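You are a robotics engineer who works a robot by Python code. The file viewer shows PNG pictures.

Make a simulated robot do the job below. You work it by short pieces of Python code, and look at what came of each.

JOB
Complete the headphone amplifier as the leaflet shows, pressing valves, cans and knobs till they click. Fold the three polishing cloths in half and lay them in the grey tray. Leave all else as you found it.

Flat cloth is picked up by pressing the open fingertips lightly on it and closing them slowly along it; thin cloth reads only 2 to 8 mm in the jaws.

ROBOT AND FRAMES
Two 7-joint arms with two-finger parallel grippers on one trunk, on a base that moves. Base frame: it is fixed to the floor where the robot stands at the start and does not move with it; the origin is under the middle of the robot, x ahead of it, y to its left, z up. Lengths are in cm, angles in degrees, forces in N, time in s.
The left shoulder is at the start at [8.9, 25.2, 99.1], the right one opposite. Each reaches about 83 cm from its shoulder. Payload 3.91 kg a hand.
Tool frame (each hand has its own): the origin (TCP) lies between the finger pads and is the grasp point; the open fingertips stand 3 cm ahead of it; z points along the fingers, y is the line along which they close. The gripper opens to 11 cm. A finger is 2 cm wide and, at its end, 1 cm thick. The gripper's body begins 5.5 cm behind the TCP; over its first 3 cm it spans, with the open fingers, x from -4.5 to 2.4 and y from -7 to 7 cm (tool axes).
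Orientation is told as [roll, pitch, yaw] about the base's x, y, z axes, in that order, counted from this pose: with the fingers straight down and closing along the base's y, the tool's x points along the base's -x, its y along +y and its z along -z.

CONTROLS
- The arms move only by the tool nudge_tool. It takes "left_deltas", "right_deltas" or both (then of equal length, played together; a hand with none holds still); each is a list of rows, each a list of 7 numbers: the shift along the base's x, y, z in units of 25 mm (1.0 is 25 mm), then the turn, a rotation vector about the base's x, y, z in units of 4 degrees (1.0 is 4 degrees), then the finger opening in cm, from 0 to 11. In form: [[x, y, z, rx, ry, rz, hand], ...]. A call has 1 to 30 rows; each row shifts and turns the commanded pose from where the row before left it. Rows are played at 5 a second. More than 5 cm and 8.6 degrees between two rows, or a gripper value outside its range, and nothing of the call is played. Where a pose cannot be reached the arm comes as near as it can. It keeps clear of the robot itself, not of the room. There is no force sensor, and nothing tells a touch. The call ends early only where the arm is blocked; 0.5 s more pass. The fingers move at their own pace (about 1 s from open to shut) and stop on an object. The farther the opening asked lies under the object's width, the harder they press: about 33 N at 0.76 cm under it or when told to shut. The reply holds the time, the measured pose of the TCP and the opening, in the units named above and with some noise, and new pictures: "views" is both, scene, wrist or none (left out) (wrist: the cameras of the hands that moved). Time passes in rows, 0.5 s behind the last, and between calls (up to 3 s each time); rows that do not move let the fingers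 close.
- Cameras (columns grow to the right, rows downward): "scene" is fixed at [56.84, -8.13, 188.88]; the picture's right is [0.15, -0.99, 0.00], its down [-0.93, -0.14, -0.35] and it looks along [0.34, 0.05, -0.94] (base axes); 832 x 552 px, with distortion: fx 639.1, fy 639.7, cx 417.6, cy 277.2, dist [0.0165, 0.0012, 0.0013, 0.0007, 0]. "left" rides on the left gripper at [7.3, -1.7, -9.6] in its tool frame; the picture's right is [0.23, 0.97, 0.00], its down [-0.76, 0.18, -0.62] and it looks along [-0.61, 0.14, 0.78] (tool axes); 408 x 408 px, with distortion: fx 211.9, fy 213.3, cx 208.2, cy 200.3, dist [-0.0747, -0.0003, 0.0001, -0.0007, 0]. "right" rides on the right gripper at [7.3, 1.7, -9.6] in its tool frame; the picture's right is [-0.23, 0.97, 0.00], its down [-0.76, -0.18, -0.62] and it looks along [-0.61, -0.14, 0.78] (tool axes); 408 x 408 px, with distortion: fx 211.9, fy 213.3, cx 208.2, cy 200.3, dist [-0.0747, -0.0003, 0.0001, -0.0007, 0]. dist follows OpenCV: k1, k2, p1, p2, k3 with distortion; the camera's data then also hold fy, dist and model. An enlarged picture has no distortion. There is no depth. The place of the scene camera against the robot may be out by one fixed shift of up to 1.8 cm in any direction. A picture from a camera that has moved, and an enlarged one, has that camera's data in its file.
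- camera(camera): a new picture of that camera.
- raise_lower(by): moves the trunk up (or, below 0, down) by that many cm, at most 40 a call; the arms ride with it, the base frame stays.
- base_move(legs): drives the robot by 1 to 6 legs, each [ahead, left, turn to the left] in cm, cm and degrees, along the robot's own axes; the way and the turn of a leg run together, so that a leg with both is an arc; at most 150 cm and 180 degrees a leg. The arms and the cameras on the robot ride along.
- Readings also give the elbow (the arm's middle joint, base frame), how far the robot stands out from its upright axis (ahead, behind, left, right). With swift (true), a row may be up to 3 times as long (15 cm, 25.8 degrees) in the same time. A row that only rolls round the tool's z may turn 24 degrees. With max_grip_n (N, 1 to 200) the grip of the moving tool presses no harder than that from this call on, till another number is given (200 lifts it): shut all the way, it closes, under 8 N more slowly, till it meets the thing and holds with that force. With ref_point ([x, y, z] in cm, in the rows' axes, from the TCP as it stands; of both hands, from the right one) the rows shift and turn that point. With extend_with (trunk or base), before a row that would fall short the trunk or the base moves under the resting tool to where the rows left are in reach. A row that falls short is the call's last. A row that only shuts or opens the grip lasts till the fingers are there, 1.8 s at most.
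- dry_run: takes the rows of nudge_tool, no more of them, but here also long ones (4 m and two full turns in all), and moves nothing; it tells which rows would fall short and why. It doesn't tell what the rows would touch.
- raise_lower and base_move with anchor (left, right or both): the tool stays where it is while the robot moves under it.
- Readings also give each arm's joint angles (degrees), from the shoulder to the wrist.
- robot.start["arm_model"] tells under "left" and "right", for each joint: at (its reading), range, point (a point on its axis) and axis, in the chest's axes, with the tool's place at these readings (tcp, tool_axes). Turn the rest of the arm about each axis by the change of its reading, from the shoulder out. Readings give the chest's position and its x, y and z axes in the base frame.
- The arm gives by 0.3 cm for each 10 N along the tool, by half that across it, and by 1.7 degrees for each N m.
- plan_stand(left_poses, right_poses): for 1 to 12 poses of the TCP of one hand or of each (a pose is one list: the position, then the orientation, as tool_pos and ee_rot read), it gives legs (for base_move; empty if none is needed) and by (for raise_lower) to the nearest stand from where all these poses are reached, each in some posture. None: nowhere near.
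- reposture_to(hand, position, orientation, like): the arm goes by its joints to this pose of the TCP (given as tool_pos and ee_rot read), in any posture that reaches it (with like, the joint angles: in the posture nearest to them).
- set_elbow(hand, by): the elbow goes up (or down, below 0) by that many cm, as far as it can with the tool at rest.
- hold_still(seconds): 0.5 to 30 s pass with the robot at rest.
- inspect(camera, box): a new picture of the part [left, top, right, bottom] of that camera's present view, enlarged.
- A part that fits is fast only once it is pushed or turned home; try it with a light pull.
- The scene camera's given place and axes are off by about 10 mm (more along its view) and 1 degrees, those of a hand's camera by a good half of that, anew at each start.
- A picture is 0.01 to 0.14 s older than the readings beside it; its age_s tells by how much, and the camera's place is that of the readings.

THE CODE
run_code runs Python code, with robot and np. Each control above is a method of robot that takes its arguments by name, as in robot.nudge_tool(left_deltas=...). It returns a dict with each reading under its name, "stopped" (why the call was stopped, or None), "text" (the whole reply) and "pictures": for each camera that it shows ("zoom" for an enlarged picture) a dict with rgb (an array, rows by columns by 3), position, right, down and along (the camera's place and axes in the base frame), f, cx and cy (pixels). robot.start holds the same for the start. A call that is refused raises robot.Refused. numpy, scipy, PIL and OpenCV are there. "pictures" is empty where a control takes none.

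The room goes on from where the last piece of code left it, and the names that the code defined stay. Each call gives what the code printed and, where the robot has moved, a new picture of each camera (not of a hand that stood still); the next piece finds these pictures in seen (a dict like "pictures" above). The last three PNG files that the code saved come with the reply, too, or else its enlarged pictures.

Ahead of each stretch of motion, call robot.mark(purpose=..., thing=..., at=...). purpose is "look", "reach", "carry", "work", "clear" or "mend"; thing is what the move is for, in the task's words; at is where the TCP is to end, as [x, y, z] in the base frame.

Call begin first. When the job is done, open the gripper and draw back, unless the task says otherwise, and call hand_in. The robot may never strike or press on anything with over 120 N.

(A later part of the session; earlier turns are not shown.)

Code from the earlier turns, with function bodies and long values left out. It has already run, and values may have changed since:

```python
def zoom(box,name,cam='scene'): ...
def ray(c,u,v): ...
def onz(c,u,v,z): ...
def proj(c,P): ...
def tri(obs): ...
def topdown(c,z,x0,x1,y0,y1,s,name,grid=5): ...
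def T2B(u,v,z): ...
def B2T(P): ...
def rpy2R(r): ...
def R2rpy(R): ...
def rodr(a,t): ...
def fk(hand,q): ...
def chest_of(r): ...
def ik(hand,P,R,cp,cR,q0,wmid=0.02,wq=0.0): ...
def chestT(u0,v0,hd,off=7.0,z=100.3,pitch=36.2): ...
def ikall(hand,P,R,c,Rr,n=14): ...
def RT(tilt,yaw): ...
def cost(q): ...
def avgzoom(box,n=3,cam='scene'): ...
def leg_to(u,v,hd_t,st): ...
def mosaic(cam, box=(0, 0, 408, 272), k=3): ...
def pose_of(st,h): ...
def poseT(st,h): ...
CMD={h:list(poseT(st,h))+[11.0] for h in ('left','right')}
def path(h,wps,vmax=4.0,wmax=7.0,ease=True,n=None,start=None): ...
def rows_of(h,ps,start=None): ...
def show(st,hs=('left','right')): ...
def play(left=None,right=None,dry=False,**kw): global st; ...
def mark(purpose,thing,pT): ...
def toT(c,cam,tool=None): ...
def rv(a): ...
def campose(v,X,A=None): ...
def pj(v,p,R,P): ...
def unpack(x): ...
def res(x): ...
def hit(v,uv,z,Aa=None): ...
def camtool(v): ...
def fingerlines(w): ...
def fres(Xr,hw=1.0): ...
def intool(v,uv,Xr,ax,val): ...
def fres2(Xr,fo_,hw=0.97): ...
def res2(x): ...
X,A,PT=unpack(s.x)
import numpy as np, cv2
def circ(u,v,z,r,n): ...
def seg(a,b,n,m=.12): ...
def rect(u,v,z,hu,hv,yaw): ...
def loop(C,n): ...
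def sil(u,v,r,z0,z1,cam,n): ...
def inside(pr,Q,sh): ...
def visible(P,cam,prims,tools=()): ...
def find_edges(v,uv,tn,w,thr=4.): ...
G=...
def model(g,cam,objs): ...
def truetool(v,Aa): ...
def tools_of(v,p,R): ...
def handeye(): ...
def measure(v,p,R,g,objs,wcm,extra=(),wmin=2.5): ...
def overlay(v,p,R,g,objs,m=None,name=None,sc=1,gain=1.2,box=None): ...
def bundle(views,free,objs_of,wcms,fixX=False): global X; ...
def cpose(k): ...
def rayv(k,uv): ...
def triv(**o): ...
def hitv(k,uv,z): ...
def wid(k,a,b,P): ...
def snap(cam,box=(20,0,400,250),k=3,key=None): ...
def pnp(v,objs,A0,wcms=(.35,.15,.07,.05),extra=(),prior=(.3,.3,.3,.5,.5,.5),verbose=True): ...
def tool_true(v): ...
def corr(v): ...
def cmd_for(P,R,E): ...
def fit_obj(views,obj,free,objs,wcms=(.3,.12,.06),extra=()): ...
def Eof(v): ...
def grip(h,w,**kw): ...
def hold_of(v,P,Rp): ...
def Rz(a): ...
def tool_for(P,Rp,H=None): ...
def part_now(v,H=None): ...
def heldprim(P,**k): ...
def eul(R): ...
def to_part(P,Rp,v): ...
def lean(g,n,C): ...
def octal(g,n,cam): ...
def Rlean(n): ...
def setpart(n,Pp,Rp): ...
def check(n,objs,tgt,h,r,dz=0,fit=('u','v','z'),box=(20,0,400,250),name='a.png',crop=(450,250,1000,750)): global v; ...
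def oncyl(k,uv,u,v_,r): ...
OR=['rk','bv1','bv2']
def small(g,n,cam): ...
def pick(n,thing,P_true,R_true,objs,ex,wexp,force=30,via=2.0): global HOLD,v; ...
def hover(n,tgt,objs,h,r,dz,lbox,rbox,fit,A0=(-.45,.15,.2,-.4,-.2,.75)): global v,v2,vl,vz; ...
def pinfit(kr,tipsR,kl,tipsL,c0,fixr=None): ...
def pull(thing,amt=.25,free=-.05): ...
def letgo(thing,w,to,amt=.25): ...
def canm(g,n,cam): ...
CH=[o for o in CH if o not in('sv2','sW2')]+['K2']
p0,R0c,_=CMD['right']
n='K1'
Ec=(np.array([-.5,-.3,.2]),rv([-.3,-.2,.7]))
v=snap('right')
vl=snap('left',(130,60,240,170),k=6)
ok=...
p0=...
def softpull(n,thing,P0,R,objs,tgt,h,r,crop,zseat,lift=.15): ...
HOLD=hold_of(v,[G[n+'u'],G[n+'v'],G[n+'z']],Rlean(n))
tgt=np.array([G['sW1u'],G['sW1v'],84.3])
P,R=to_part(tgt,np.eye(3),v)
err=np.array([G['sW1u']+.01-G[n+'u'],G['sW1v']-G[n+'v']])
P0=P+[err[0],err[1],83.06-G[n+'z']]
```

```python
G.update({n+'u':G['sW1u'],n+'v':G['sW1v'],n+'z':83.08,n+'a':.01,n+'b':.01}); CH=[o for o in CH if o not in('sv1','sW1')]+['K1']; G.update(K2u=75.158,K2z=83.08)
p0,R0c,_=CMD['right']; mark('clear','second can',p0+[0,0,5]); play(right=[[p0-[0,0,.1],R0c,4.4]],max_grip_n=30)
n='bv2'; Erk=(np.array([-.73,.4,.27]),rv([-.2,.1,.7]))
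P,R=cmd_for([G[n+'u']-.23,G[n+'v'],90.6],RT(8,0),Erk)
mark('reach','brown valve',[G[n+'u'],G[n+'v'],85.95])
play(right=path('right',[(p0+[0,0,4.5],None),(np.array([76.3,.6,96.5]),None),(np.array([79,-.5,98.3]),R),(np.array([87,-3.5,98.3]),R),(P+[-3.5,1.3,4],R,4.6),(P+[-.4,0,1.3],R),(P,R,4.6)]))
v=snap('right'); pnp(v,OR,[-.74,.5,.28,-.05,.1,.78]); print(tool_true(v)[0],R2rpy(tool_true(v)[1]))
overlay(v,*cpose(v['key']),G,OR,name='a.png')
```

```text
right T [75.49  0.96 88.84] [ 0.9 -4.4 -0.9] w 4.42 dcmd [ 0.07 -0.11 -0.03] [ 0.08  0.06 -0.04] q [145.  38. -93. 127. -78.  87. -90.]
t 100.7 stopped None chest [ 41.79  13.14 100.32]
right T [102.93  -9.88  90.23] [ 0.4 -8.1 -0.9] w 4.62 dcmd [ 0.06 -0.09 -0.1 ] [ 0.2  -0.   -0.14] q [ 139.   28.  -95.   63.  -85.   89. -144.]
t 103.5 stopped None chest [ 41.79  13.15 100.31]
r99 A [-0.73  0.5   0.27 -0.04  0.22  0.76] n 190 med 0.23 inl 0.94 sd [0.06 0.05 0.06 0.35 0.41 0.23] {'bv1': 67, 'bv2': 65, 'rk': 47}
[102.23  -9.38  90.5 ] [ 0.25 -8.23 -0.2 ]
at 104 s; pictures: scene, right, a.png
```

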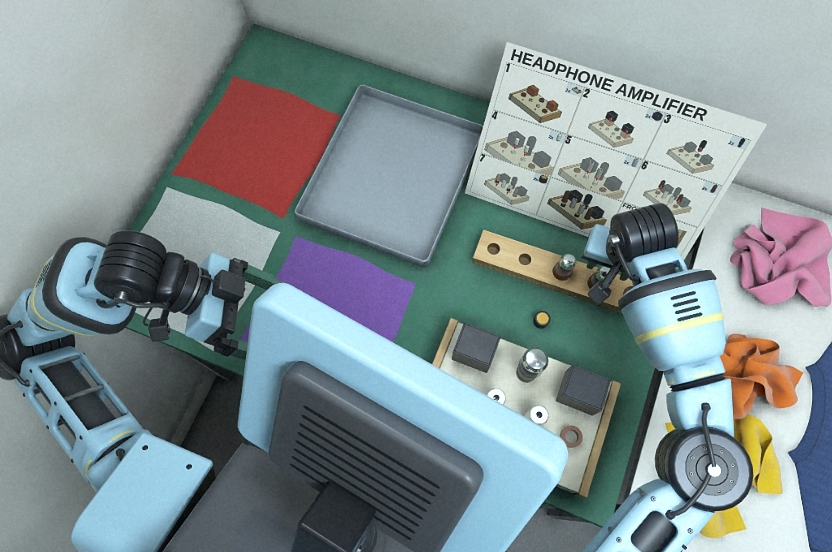

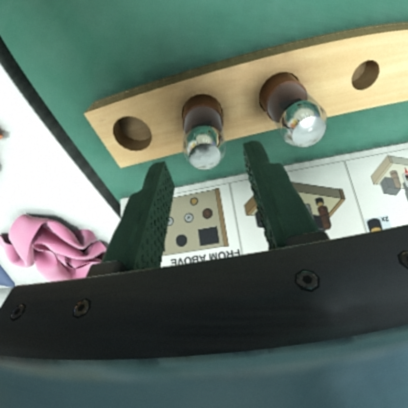

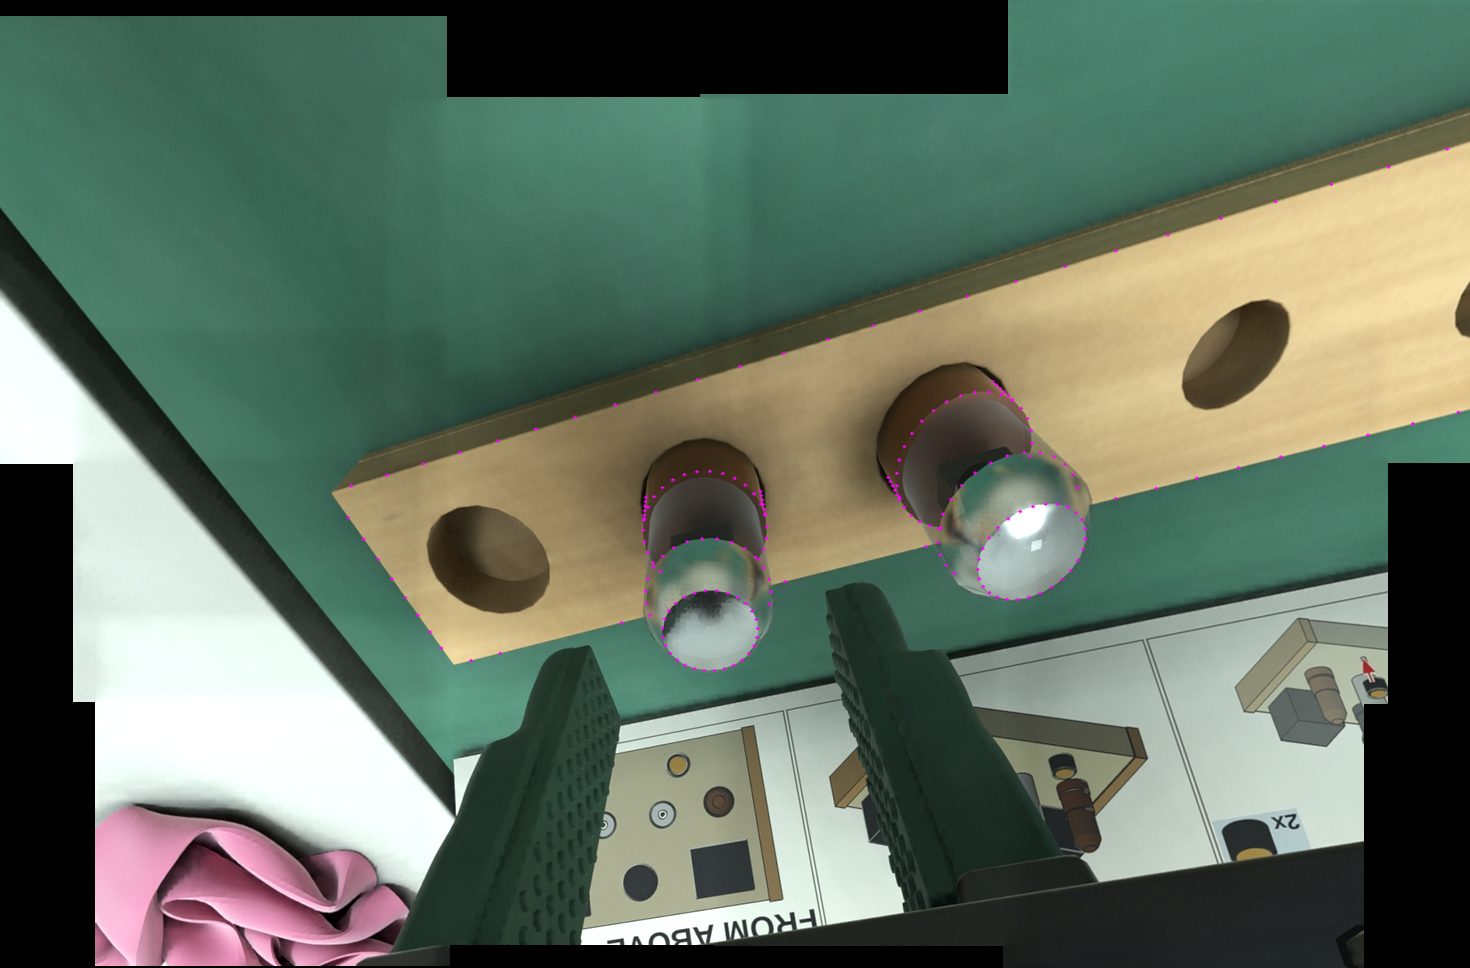

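```python
ok=pick(n,'brown valve',[G[n+'u']-.23,G[n+'v']-.03,85.9],RT(8,0),['rk','bv1'],heldprim([G[n+'u'],G[n+'v'],80],h=7,r=1.65),2.85)
print(ok,G[n+'u'],G[n+'v']); fit_obj([v['key']],n,[n+'u',n+'v'],['rk',n],wcms=(.08,.05))
if ok:
    HOLD=hold_of(v,[G[n+'u'],G[n+'v'],G[n+'z']],Rlean(n)); print(HOLD[0])
    Ech=(np.array([-.35,.1,.12]),rv([-.4,-.15,.65]))
    tgt=np.array([G['sB2u'],G['sB2v'],89.1]); P,R=cmd_for(*tool_for(tgt,np.eye(3)),Ech); p0=CMD['right'][0]
    mark('carry','brown valve',P-[0,0,2.2])
    a1=path('right',[(p0+[0,0,3.3],None)],vmax=1.7,ease=False)
    play(right=a1+path('right',[(p0+[-1,-.2,6.5],None),(np.array([96,-11,95]),R),(np.array([88,-12.3,97.6]),R),(np.array([78,-12.6,97.4]),R),(P+[.3,0,2.8],R),(P,R)],start=a1[-1],vmax=3.8))
    hover(n,tgt,CH,8.3,1.65,-3.9,[0,0,-2.5],(160,70,255,225),[n+k for k in 'uvzab'],A0=(-.35,.2,.15,-.4,-.1,.75)); print(tgt)
```

```text
right T [102.78  -9.93  85.67] [ 0.  -7.9 -0.6] w 2.77 dcmd [ 0.01 -0.11 -0.06] [ 0.04 -0.03 -0.06] q [ 135.   29.  -96.   66.  -87.   85. -143.]
t 105.8 stopped None chest [ 41.79  13.15 100.31]
r100 A [-0.74  0.52  0.36  0.04  0.17  0.77] n 119 med 0.27 inl 0.93 sd [0.05 0.05 0.05 0.36 0.5  0.28] {'bv1': 73, 'rk': 38}
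tool [102.09  -9.4   86.03]
True 102.37049879840714 -9.385870553534254
bv2 {'bv2u': np.float64(102.357), 'bv2v': np.float64(-9.375)} n [50] med 0.55 inl 0.82
[0.22 0.04 3.48]
right T [ 74.88 -12.53  92.4 ] [ 0.3 -7.9 -0.6] w 2.77 dcmd [ 0.01 -0.05 -0.06] [ 0.19 -0.01  0.07] q [ 150.   63.  -91.  133.  -76.   95. -109.]
t 108.9 stopped None chest [ 41.79  13.14 100.31]
r101 A [-0.33  0.22  0.21 -0.48 -0.03  0.75] n 258 med 0.29 inl 0.93 sd [0.05 0.04 0.06 0.26 0.32 0.17] {'K1': 29, 'K2': 87, 'big': 41, 'c1': 17, 'c2': 7, 'p2': 14, 'sB1b': 3, 'sB2': 17, 'sB2b': 6, 'sBig': 16, 'sBigb': 2}
by hold [ 74.85 -12.33  89.14] [-0.29  0.01]
l102 A [ 0.4  -0.11  0.03  0.19 -0.23  0.05] n 475 med 0.33 inl 0.87 sd [0.18 0.14 0.17 0.2  0.29 0.22] {'K1': 67, 'K2': 61, 'big': 61, 'c1': 61, 'c2': 37, 'p1': 12, 'p2': 12, 'sB1': 58, 'sB1b': 7, 'sB2': 20, 'sB2b': 3, 'sBig': 10, 'sBigb': 3}
bv2 {'bv2u': np.float64(74.887), 'bv2v': np.float64(-12.32), 'bv2z': np.float64(89.144), 'bv2a': np.float64(-0.491), 'bv2b': np.float64(0.427)} n [73, 73, 61, 57] med 0.51 inl 0.76
[ 74.79 -12.36  89.1 ]
at 109 s; pictures: scene, right, a.png, b.png
```

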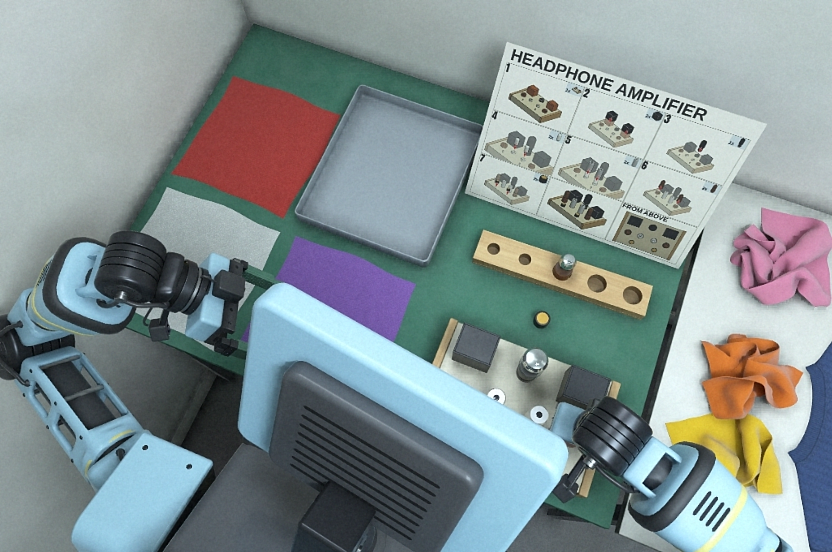

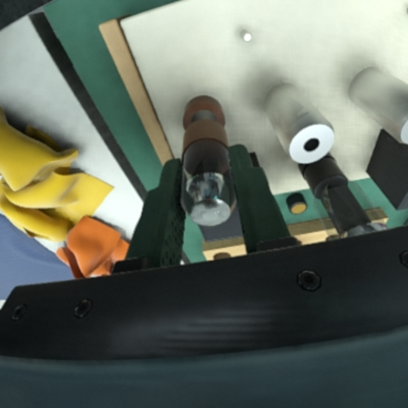

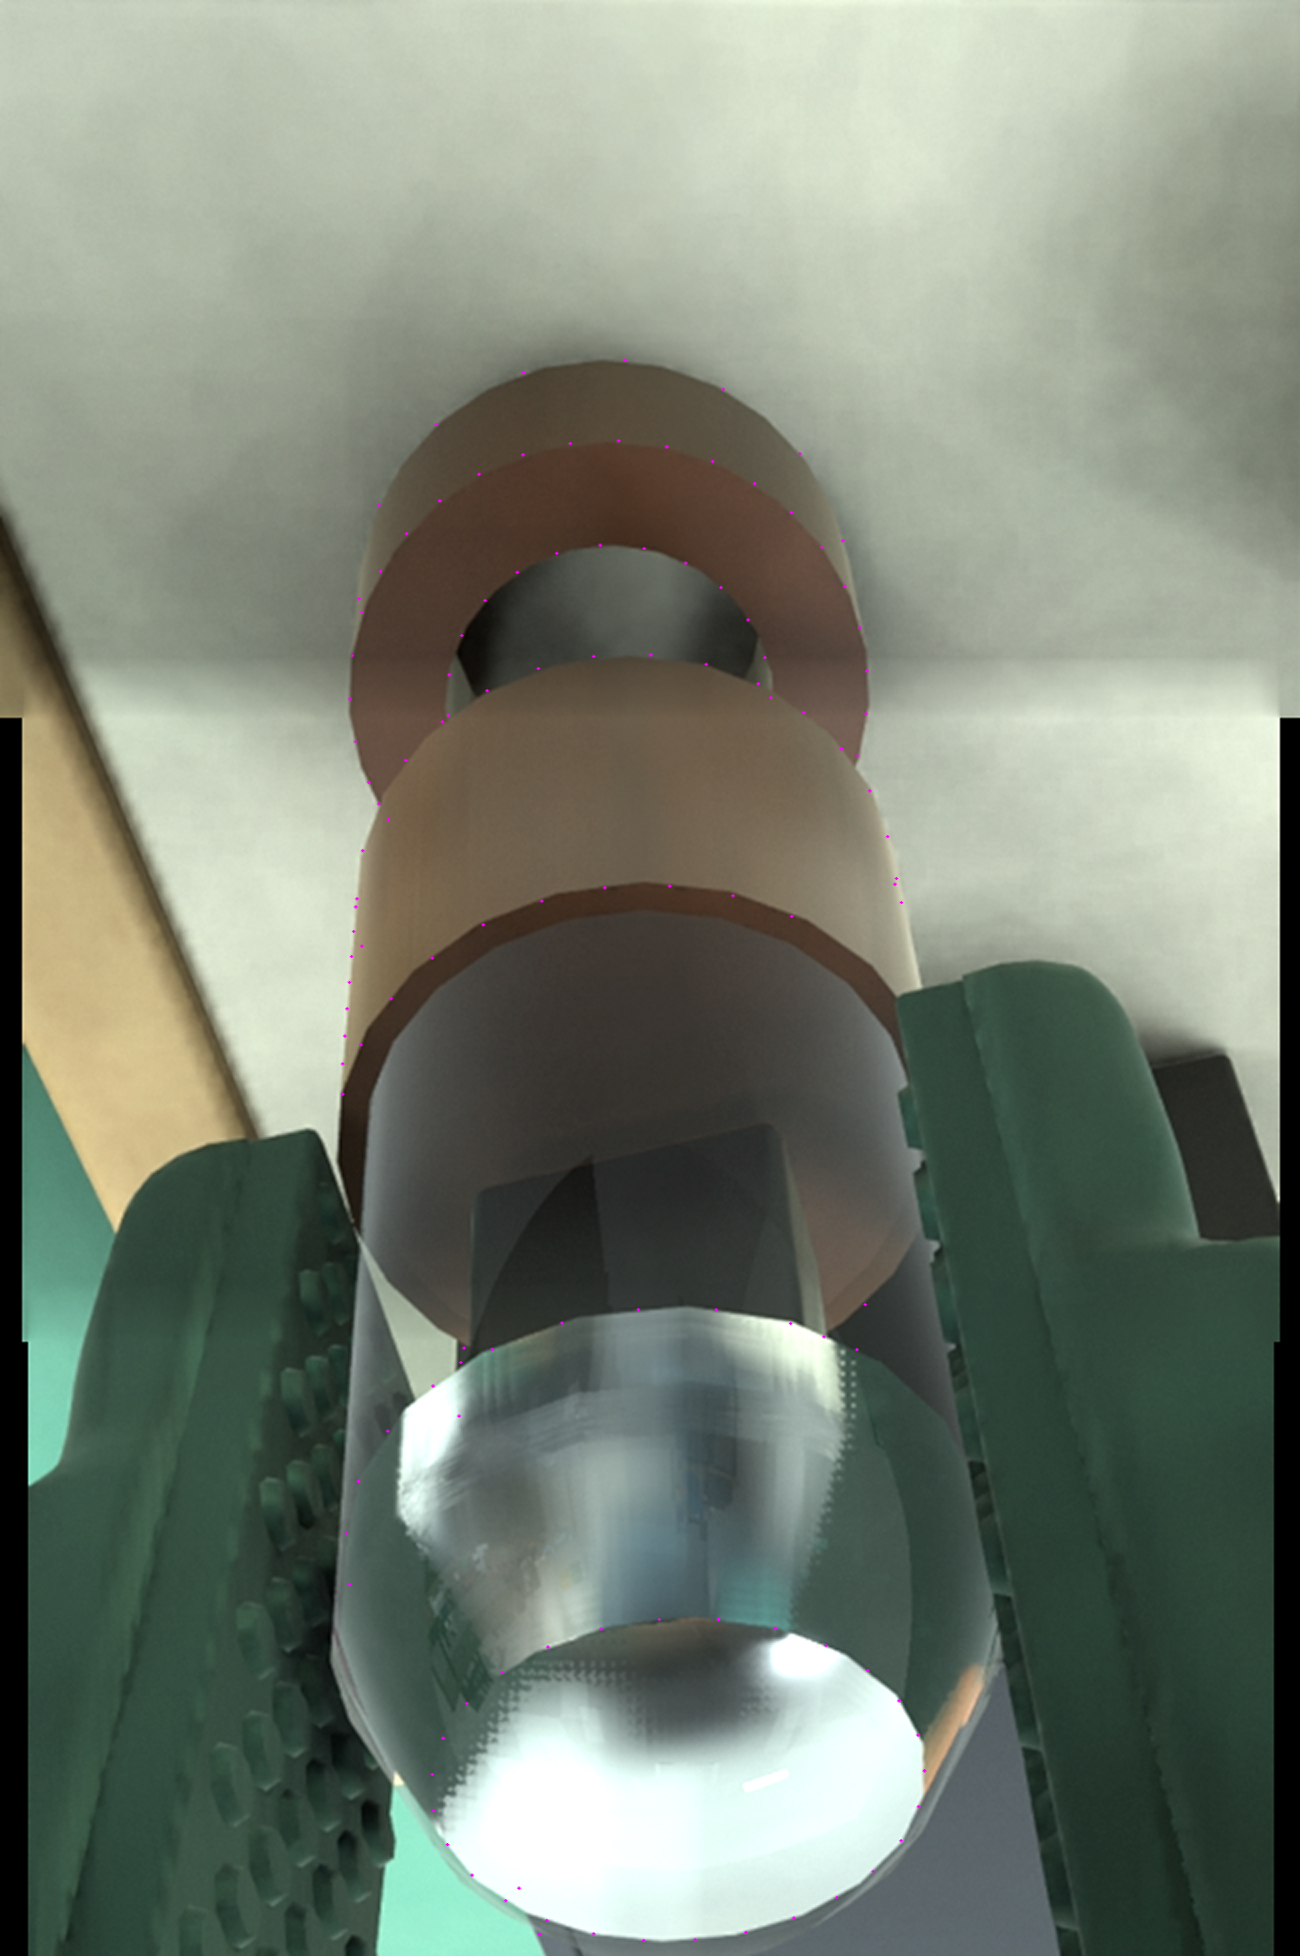

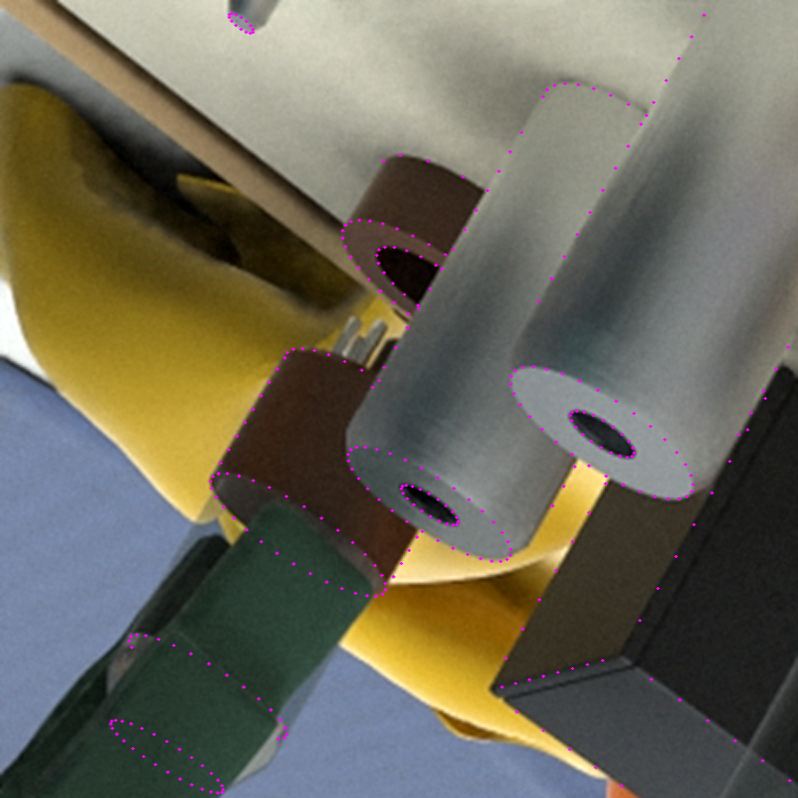

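```python
def seat_octal(n,sock,thing):
    global HOLD
    HOLD=hold_of(v,[G[n+'u'],G[n+'v'],G[n+'z']],Rlean(n)); print(HOLD[0])
    tgt=np.array([G[sock+'u'],G[sock+'v'],87.55]); P,R=to_part(tgt,np.eye(3),v)
    mark('work',thing,P-[0,0,.65])
    play(right=path('right',[(P+[0,0,1.0],R),(P,R)],vmax=.7))
    Pp,Rp=check(n,CH,tgt,8.3,1.65,-3.9,crop=(520,300,920,780),name='c.png')
    err=tgt[:2]-[G[n+'u'],G[n+'v']]
    if G[n+'z']>87.85 or np.linalg.norm(err)>.08: return False
    P=P+[err[0],err[1],-1.6]; play(right=path('right',[(P,R)],vmax=.45,ease=False))
    Pp,Rp=check(n,CH,tgt-[0,0,.6],8.3,1.65,-3.9,crop=(520,300,920,780))
    return G[n+'z']<87.0 and pull(thing,amt=.17)
held=seat_octal(n,'sB2','brown valve'); print(held)
```

```text
[0.19 0.05 3.49]
right T [ 74.84 -12.62  90.98] [ 0.5 -7.4 -0.6] w 2.77 dcmd [ 0.04 -0.07  0.11] [-0.04 -0.    0.1 ] q [ 148.   64.  -92.  134.  -78.   93. -109.]
t 110.0 stopped None chest [ 41.78  13.16 100.32]
r105 A [-0.36  0.24  0.24 -0.42 -0.04  0.76] n 228 med 0.33 inl 0.95 sd [0.05 0.04 0.06 0.29 0.34 0.18] {'K1': 25, 'K2': 82, 'big': 39, 'c1': 14, 'c2': 4, 'p2': 14, 'sB2': 18, 'sB2b': 6, 'sBig': 12, 'sBigb': 2}
part by hold [ 74.81 -12.36  87.74] lean [0.02 0.22]
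bv2 {'bv2u': np.float64(74.818), 'bv2v': np.float64(-12.357), 'bv2z': np.float64(87.727)} n [78] med 0.32 inl 0.88
right T [ 74.8  -12.62  90.15] [ 0.5 -7.7 -0.6] w 2.77 dcmd [ 0.03 -0.06  0.88] [-0.04 -0.3   0.1 ] q [ 147.   64.  -92.  134.  -79.   93. -109.]
t 111.0 stopped None chest [ 41.69  13.18 100.31]
r106 A [-0.36  0.26  0.25 -0.42 -0.03  0.78] n 218 med 0.32 inl 0.96 sd [0.05 0.03 0.06 0.28 0.34 0.18] {'K1': 21, 'K2': 85, 'big': 40, 'c1': 13, 'c2': 3, 'p2': 14, 'sB2': 18, 'sB2b': 6, 'sBig': 9, 'sBigb': 1}
part by hold [ 74.79 -12.36  86.93] lean [-0.31  0.2 ]
bv2 {'bv2u': np.float64(74.794), 'bv2v': np.float64(-12.354), 'bv2z': np.float64(86.925)} n [78] med 0.31 inl 0.90
right T [ 74.82 -12.63  90.16] [ 0.6 -7.6 -0.6] w 2.77 dcmd [ 0.05 -0.07 -0.21] [ 0.06 -0.2   0.11] q [ 147.   64.  -92.  134.  -79.   93. -109.]
t 111.6 stopped None chest [ 41.85  13.15 100.27]
rose by 0.01
True
at 112 s; pictures: scene, right, c.png, a.png
```

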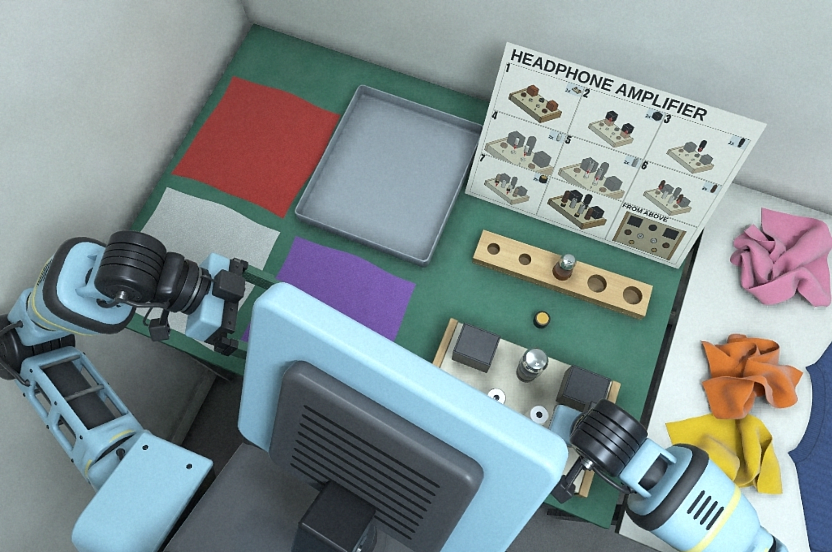

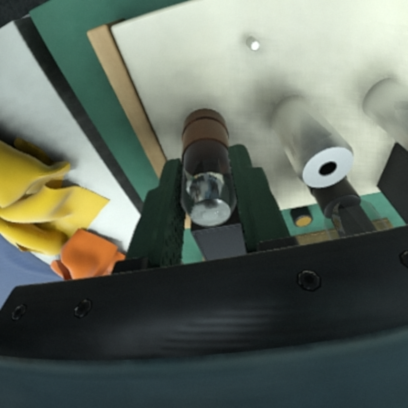

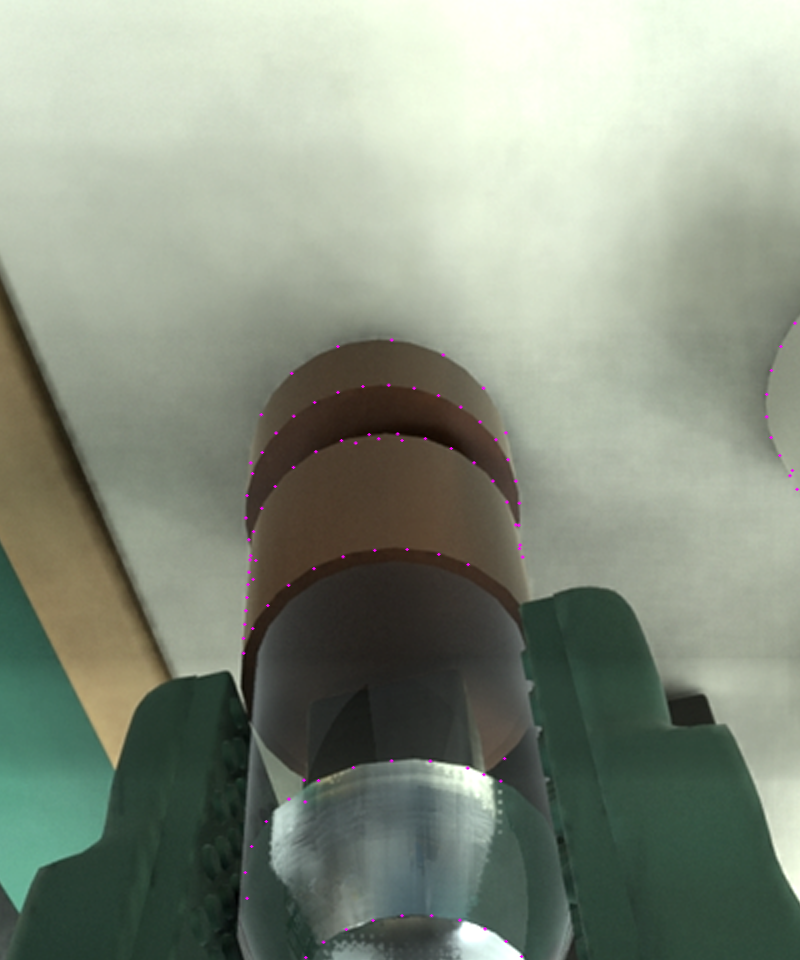

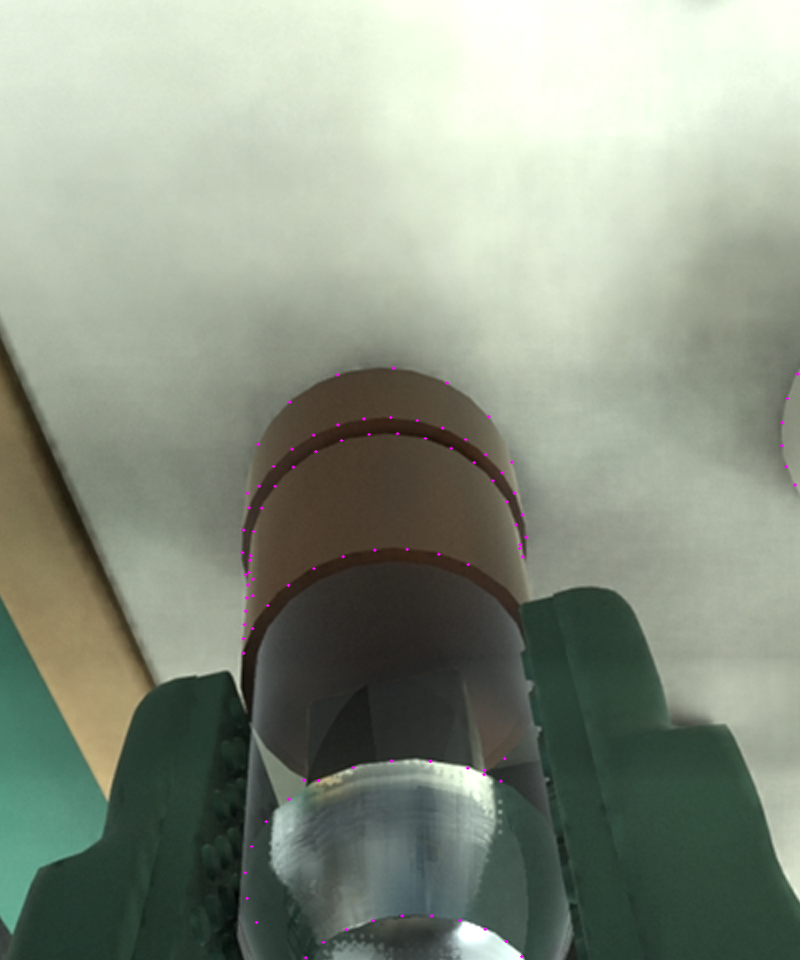

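```python
assert held
G.update({n+'u':G['sB2u'],n+'v':G['sB2v'],n+'z':86.92,n+'a':.01,n+'b':.01}); CH=CH+['bv2']
p0=letgo('brown valve',4.2,CMD['right'][0]+[0,0,5],amt=.17)
n='bv1'; Erk=(np.array([-.72,.3,.2]),rv([-.1,.1,.65]))
P,R=cmd_for([G[n+'u']-.23,G[n+'v'],90.6],RT(8,0),Erk)
mark('reach','second brown valve',[G[n+'u'],G[n+'v'],85.9])
play(right=path('right',[(p0+[.3,0,3.2],None),(p0+[2.5,.3,5.6],None),(np.array([87,-11,96.3]),R),(P+[-3.5,-1.8,3.8],R,4.6),(P+[-.4,0,1.3],R),(P,R,4.6)]))
v=snap('right'); pnp(v,['rk','bv1','knob2'],[-.76,.4,.28,-.05,.1,.78]); print(tool_true(v)[0],R2rpy(tool_true(v)[1]))
overlay(v,*cpose(v['key']),G,['rk','bv1','knob2'],name='a.png')
```

```text
right T [ 74.75 -12.64  90.17] [ 0.6 -7.6 -0.6] w 4.19 dcmd [-0.02 -0.09 -0.03] [ 0.06 -0.2   0.11] q [ 147.   64.  -92.  134.  -79.   93. -109.]
t 112.4 stopped None chest [ 41.8   13.15 100.29]
right T [102.74  -3.31  90.33] [ 0.  -8.2 -0.6] w 4.69 dcmd [ 0.   -0.03 -0.07] [-0.1  -0.1   0.05] q [ 139.   21.  -95.   62.  -85.   89. -139.]
t 114.9 stopped None chest [ 41.8   13.15 100.29]
r107 A [-0.76  0.37  0.27 -0.04  0.13  0.77] n 137 med 0.19 inl 0.97 sd [0.08 0.05 0.06 0.21 0.46 0.18] {'bv1': 67, 'rk': 66}
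[102.02  -2.93  90.64] [-0.22 -8.44  0.08]
at 115 s; pictures: scene, right, a.png
```

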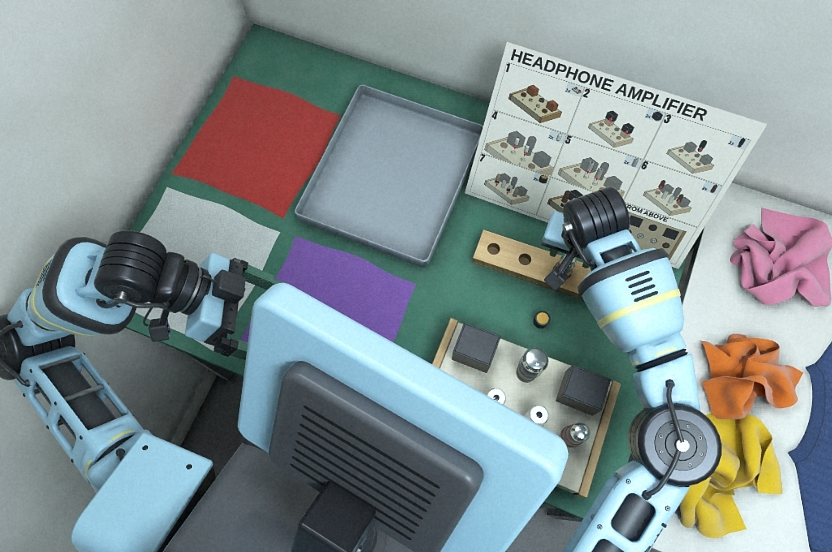

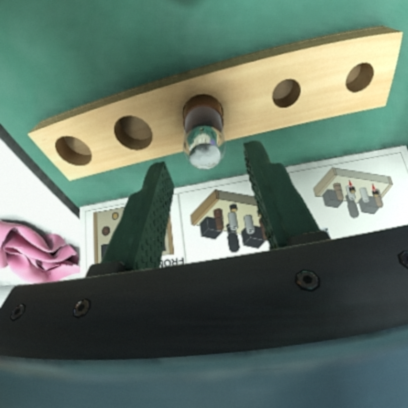

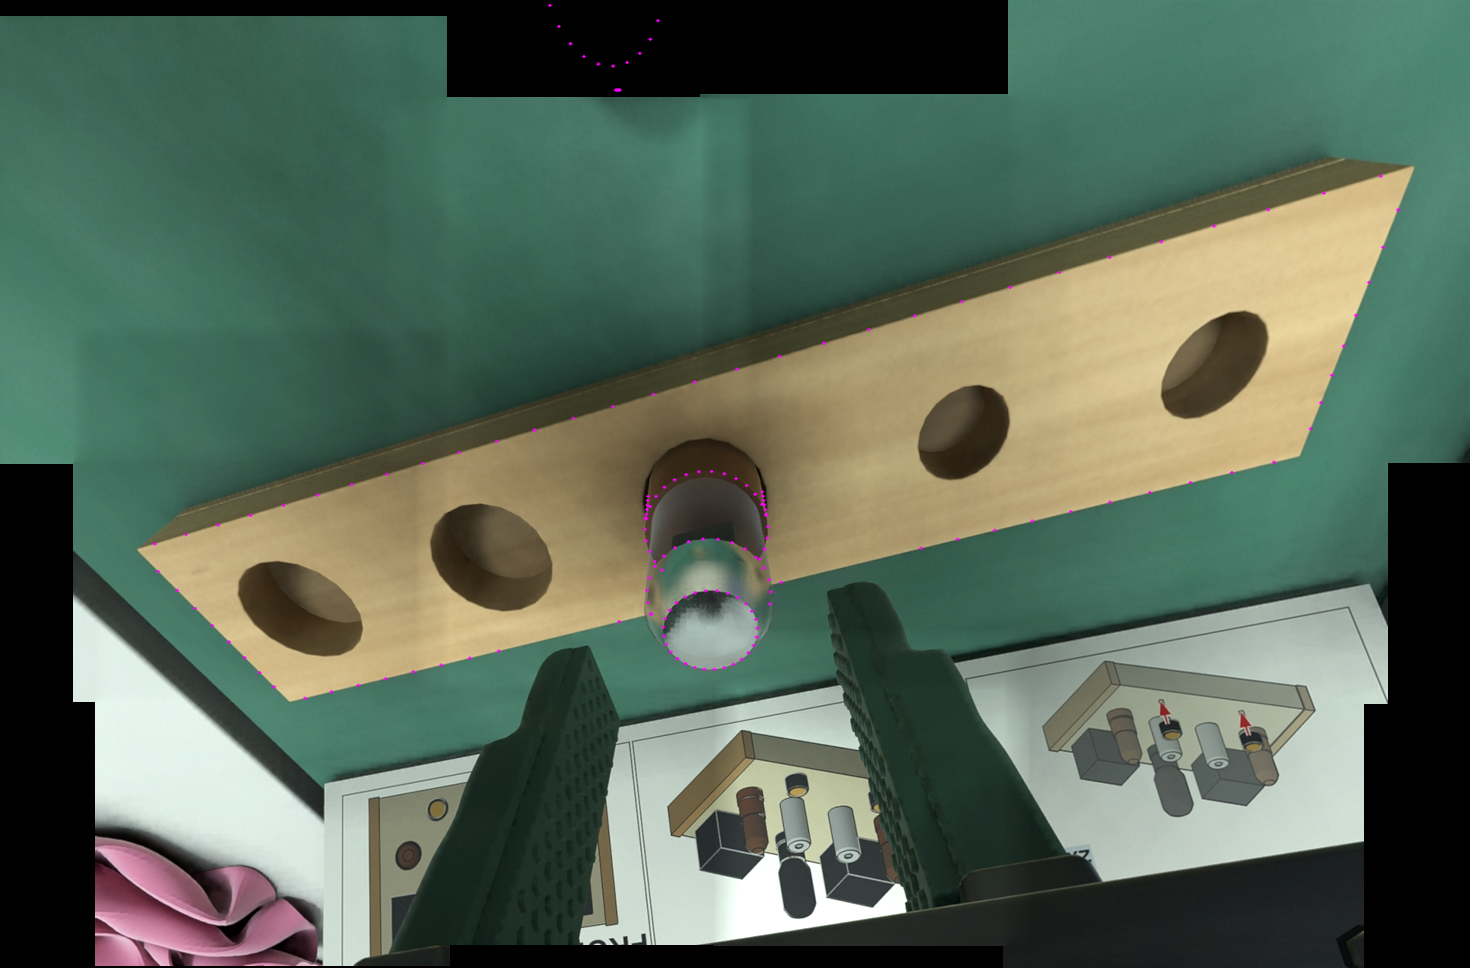

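```python
ok=pick(n,'second brown valve',[G[n+'u']-.23,G[n+'v']-.03,85.9],RT(8,0),['rk'],heldprim([G[n+'u'],G[n+'v'],80],h=7,r=1.65),2.8)
print(ok,G[n+'u'],G[n+'v']); fit_obj([v['key']],n,[n+'u',n+'v'],['rk',n],wcms=(.08,.05))
if ok:
    HOLD=hold_of(v,[G[n+'u'],G[n+'v'],G[n+'z']],Rlean(n)); print(HOLD[0])
    Ech=(np.array([-.39,-.2,.12]),rv([-.35,-.3,.75]))
    tgt=np.array([G['sB1u'],G['sB1v'],89.1]); P,R=cmd_for(*tool_for(tgt,np.eye(3)),Ech); p0=CMD['right'][0]
    mark('carry','second brown valve',P-[0,0,2.2])
    a1=path('right',[(p0+[0,0,3.3],None)],vmax=1.7,ease=False)
    play(right=a1+path('right',[(p0+[-1,.5,6.5],None),(np.array([96,2,95]),R),(np.array([88,6,97.6]),R),(np.array([78,7.6,97.4]),R),(P+[.3,0,2.8],R),(P,R)],start=a1[-1],vmax=3.8))
    hover(n,tgt,CH,8.3,1.65,-3.9,[0,0,-2.5],(160,70,255,225),[n+k for k in 'uvzab'],A0=(-.4,-.15,.18,-.35,-.3,.78)); print(tgt)
```

```text
right T [102.8   -3.4   85.55] [ 0.1 -7.5 -0.7] w 2.81 dcmd [ 0.06 -0.05 -0.11] [-0.22  0.16  0.01] q [ 135.   22.  -96.   63.  -86.   85. -138.]
t 116.4 stopped None chest [ 41.8   13.15 100.29]
r108 A [-0.77  0.42  0.32 -0.06  0.1   0.74] n 50 med 0.06 inl 1.00 sd [0.07 0.42 0.22 0.62 1.44 0.35] {'rk': 50}
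tool [102.07  -2.99  85.9 ]
True 102.24935545839067 -2.978499235454338
bv1 {'bv1u': np.float64(102.242), 'bv1v': np.float64(-2.974)} n [48] med 0.69 inl 0.69
[0.29 0.02 3.35]
right T [75.19  7.52 92.21] [ 0.3 -7.3 -0.7] w 2.77 dcmd [-0.01 -0.05 -0.13] [0.18 0.2  0.1 ] q [148.  25. -90. 120. -75.  88. -84.]
t 119.5 stopped None chest [ 41.81  13.16 100.28]
r109 A [-0.36 -0.15  0.15 -0.36 -0.37  0.8 ] n 297 med 0.29 inl 0.90 sd [0.06 0.04 0.06 0.24 0.37 0.19] {'K1': 79, 'K2': 82, 'big': 17, 'bv2': 2, 'c1': 4, 'c2': 30, 'p1': 14, 'sB1': 18, 'sB1b': 7, 'sB2': 5, 'sB2b': 4, 'sBig': 5, 'sBigb': 1}
by hold [75.03  7.36 89.04] [-0.2  -0.09]
l110 A [ 0.39 -0.11  0.03  0.19 -0.21  0.07] n 418 med 0.41 inl 0.80 sd [0.21 0.15 0.2  0.22 0.3  0.25] {'K1': 19, 'K2': 54, 'big': 57, 'bv2': 61, 'c1': 56, 'c2': 5, 'p1': 13, 'p2': 7, 'sB1': 27, 'sB1b': 7, 'sB2': 10, 'sB2b': 3, 'sBig': 11, 'sBigb': 3}
bv1 {'bv1u': np.float64(75.078), 'bv1v': np.float64(7.397), 'bv1z': np.float64(89.02), 'bv1a': np.float64(-0.396), 'bv1b': np.float64(0.362)} n [72, 63, 63, 55] med 0.57 inl 0.69
[74.98  7.38 89.1 ]
at 119 s; pictures: scene, right, a.png, b.png
```

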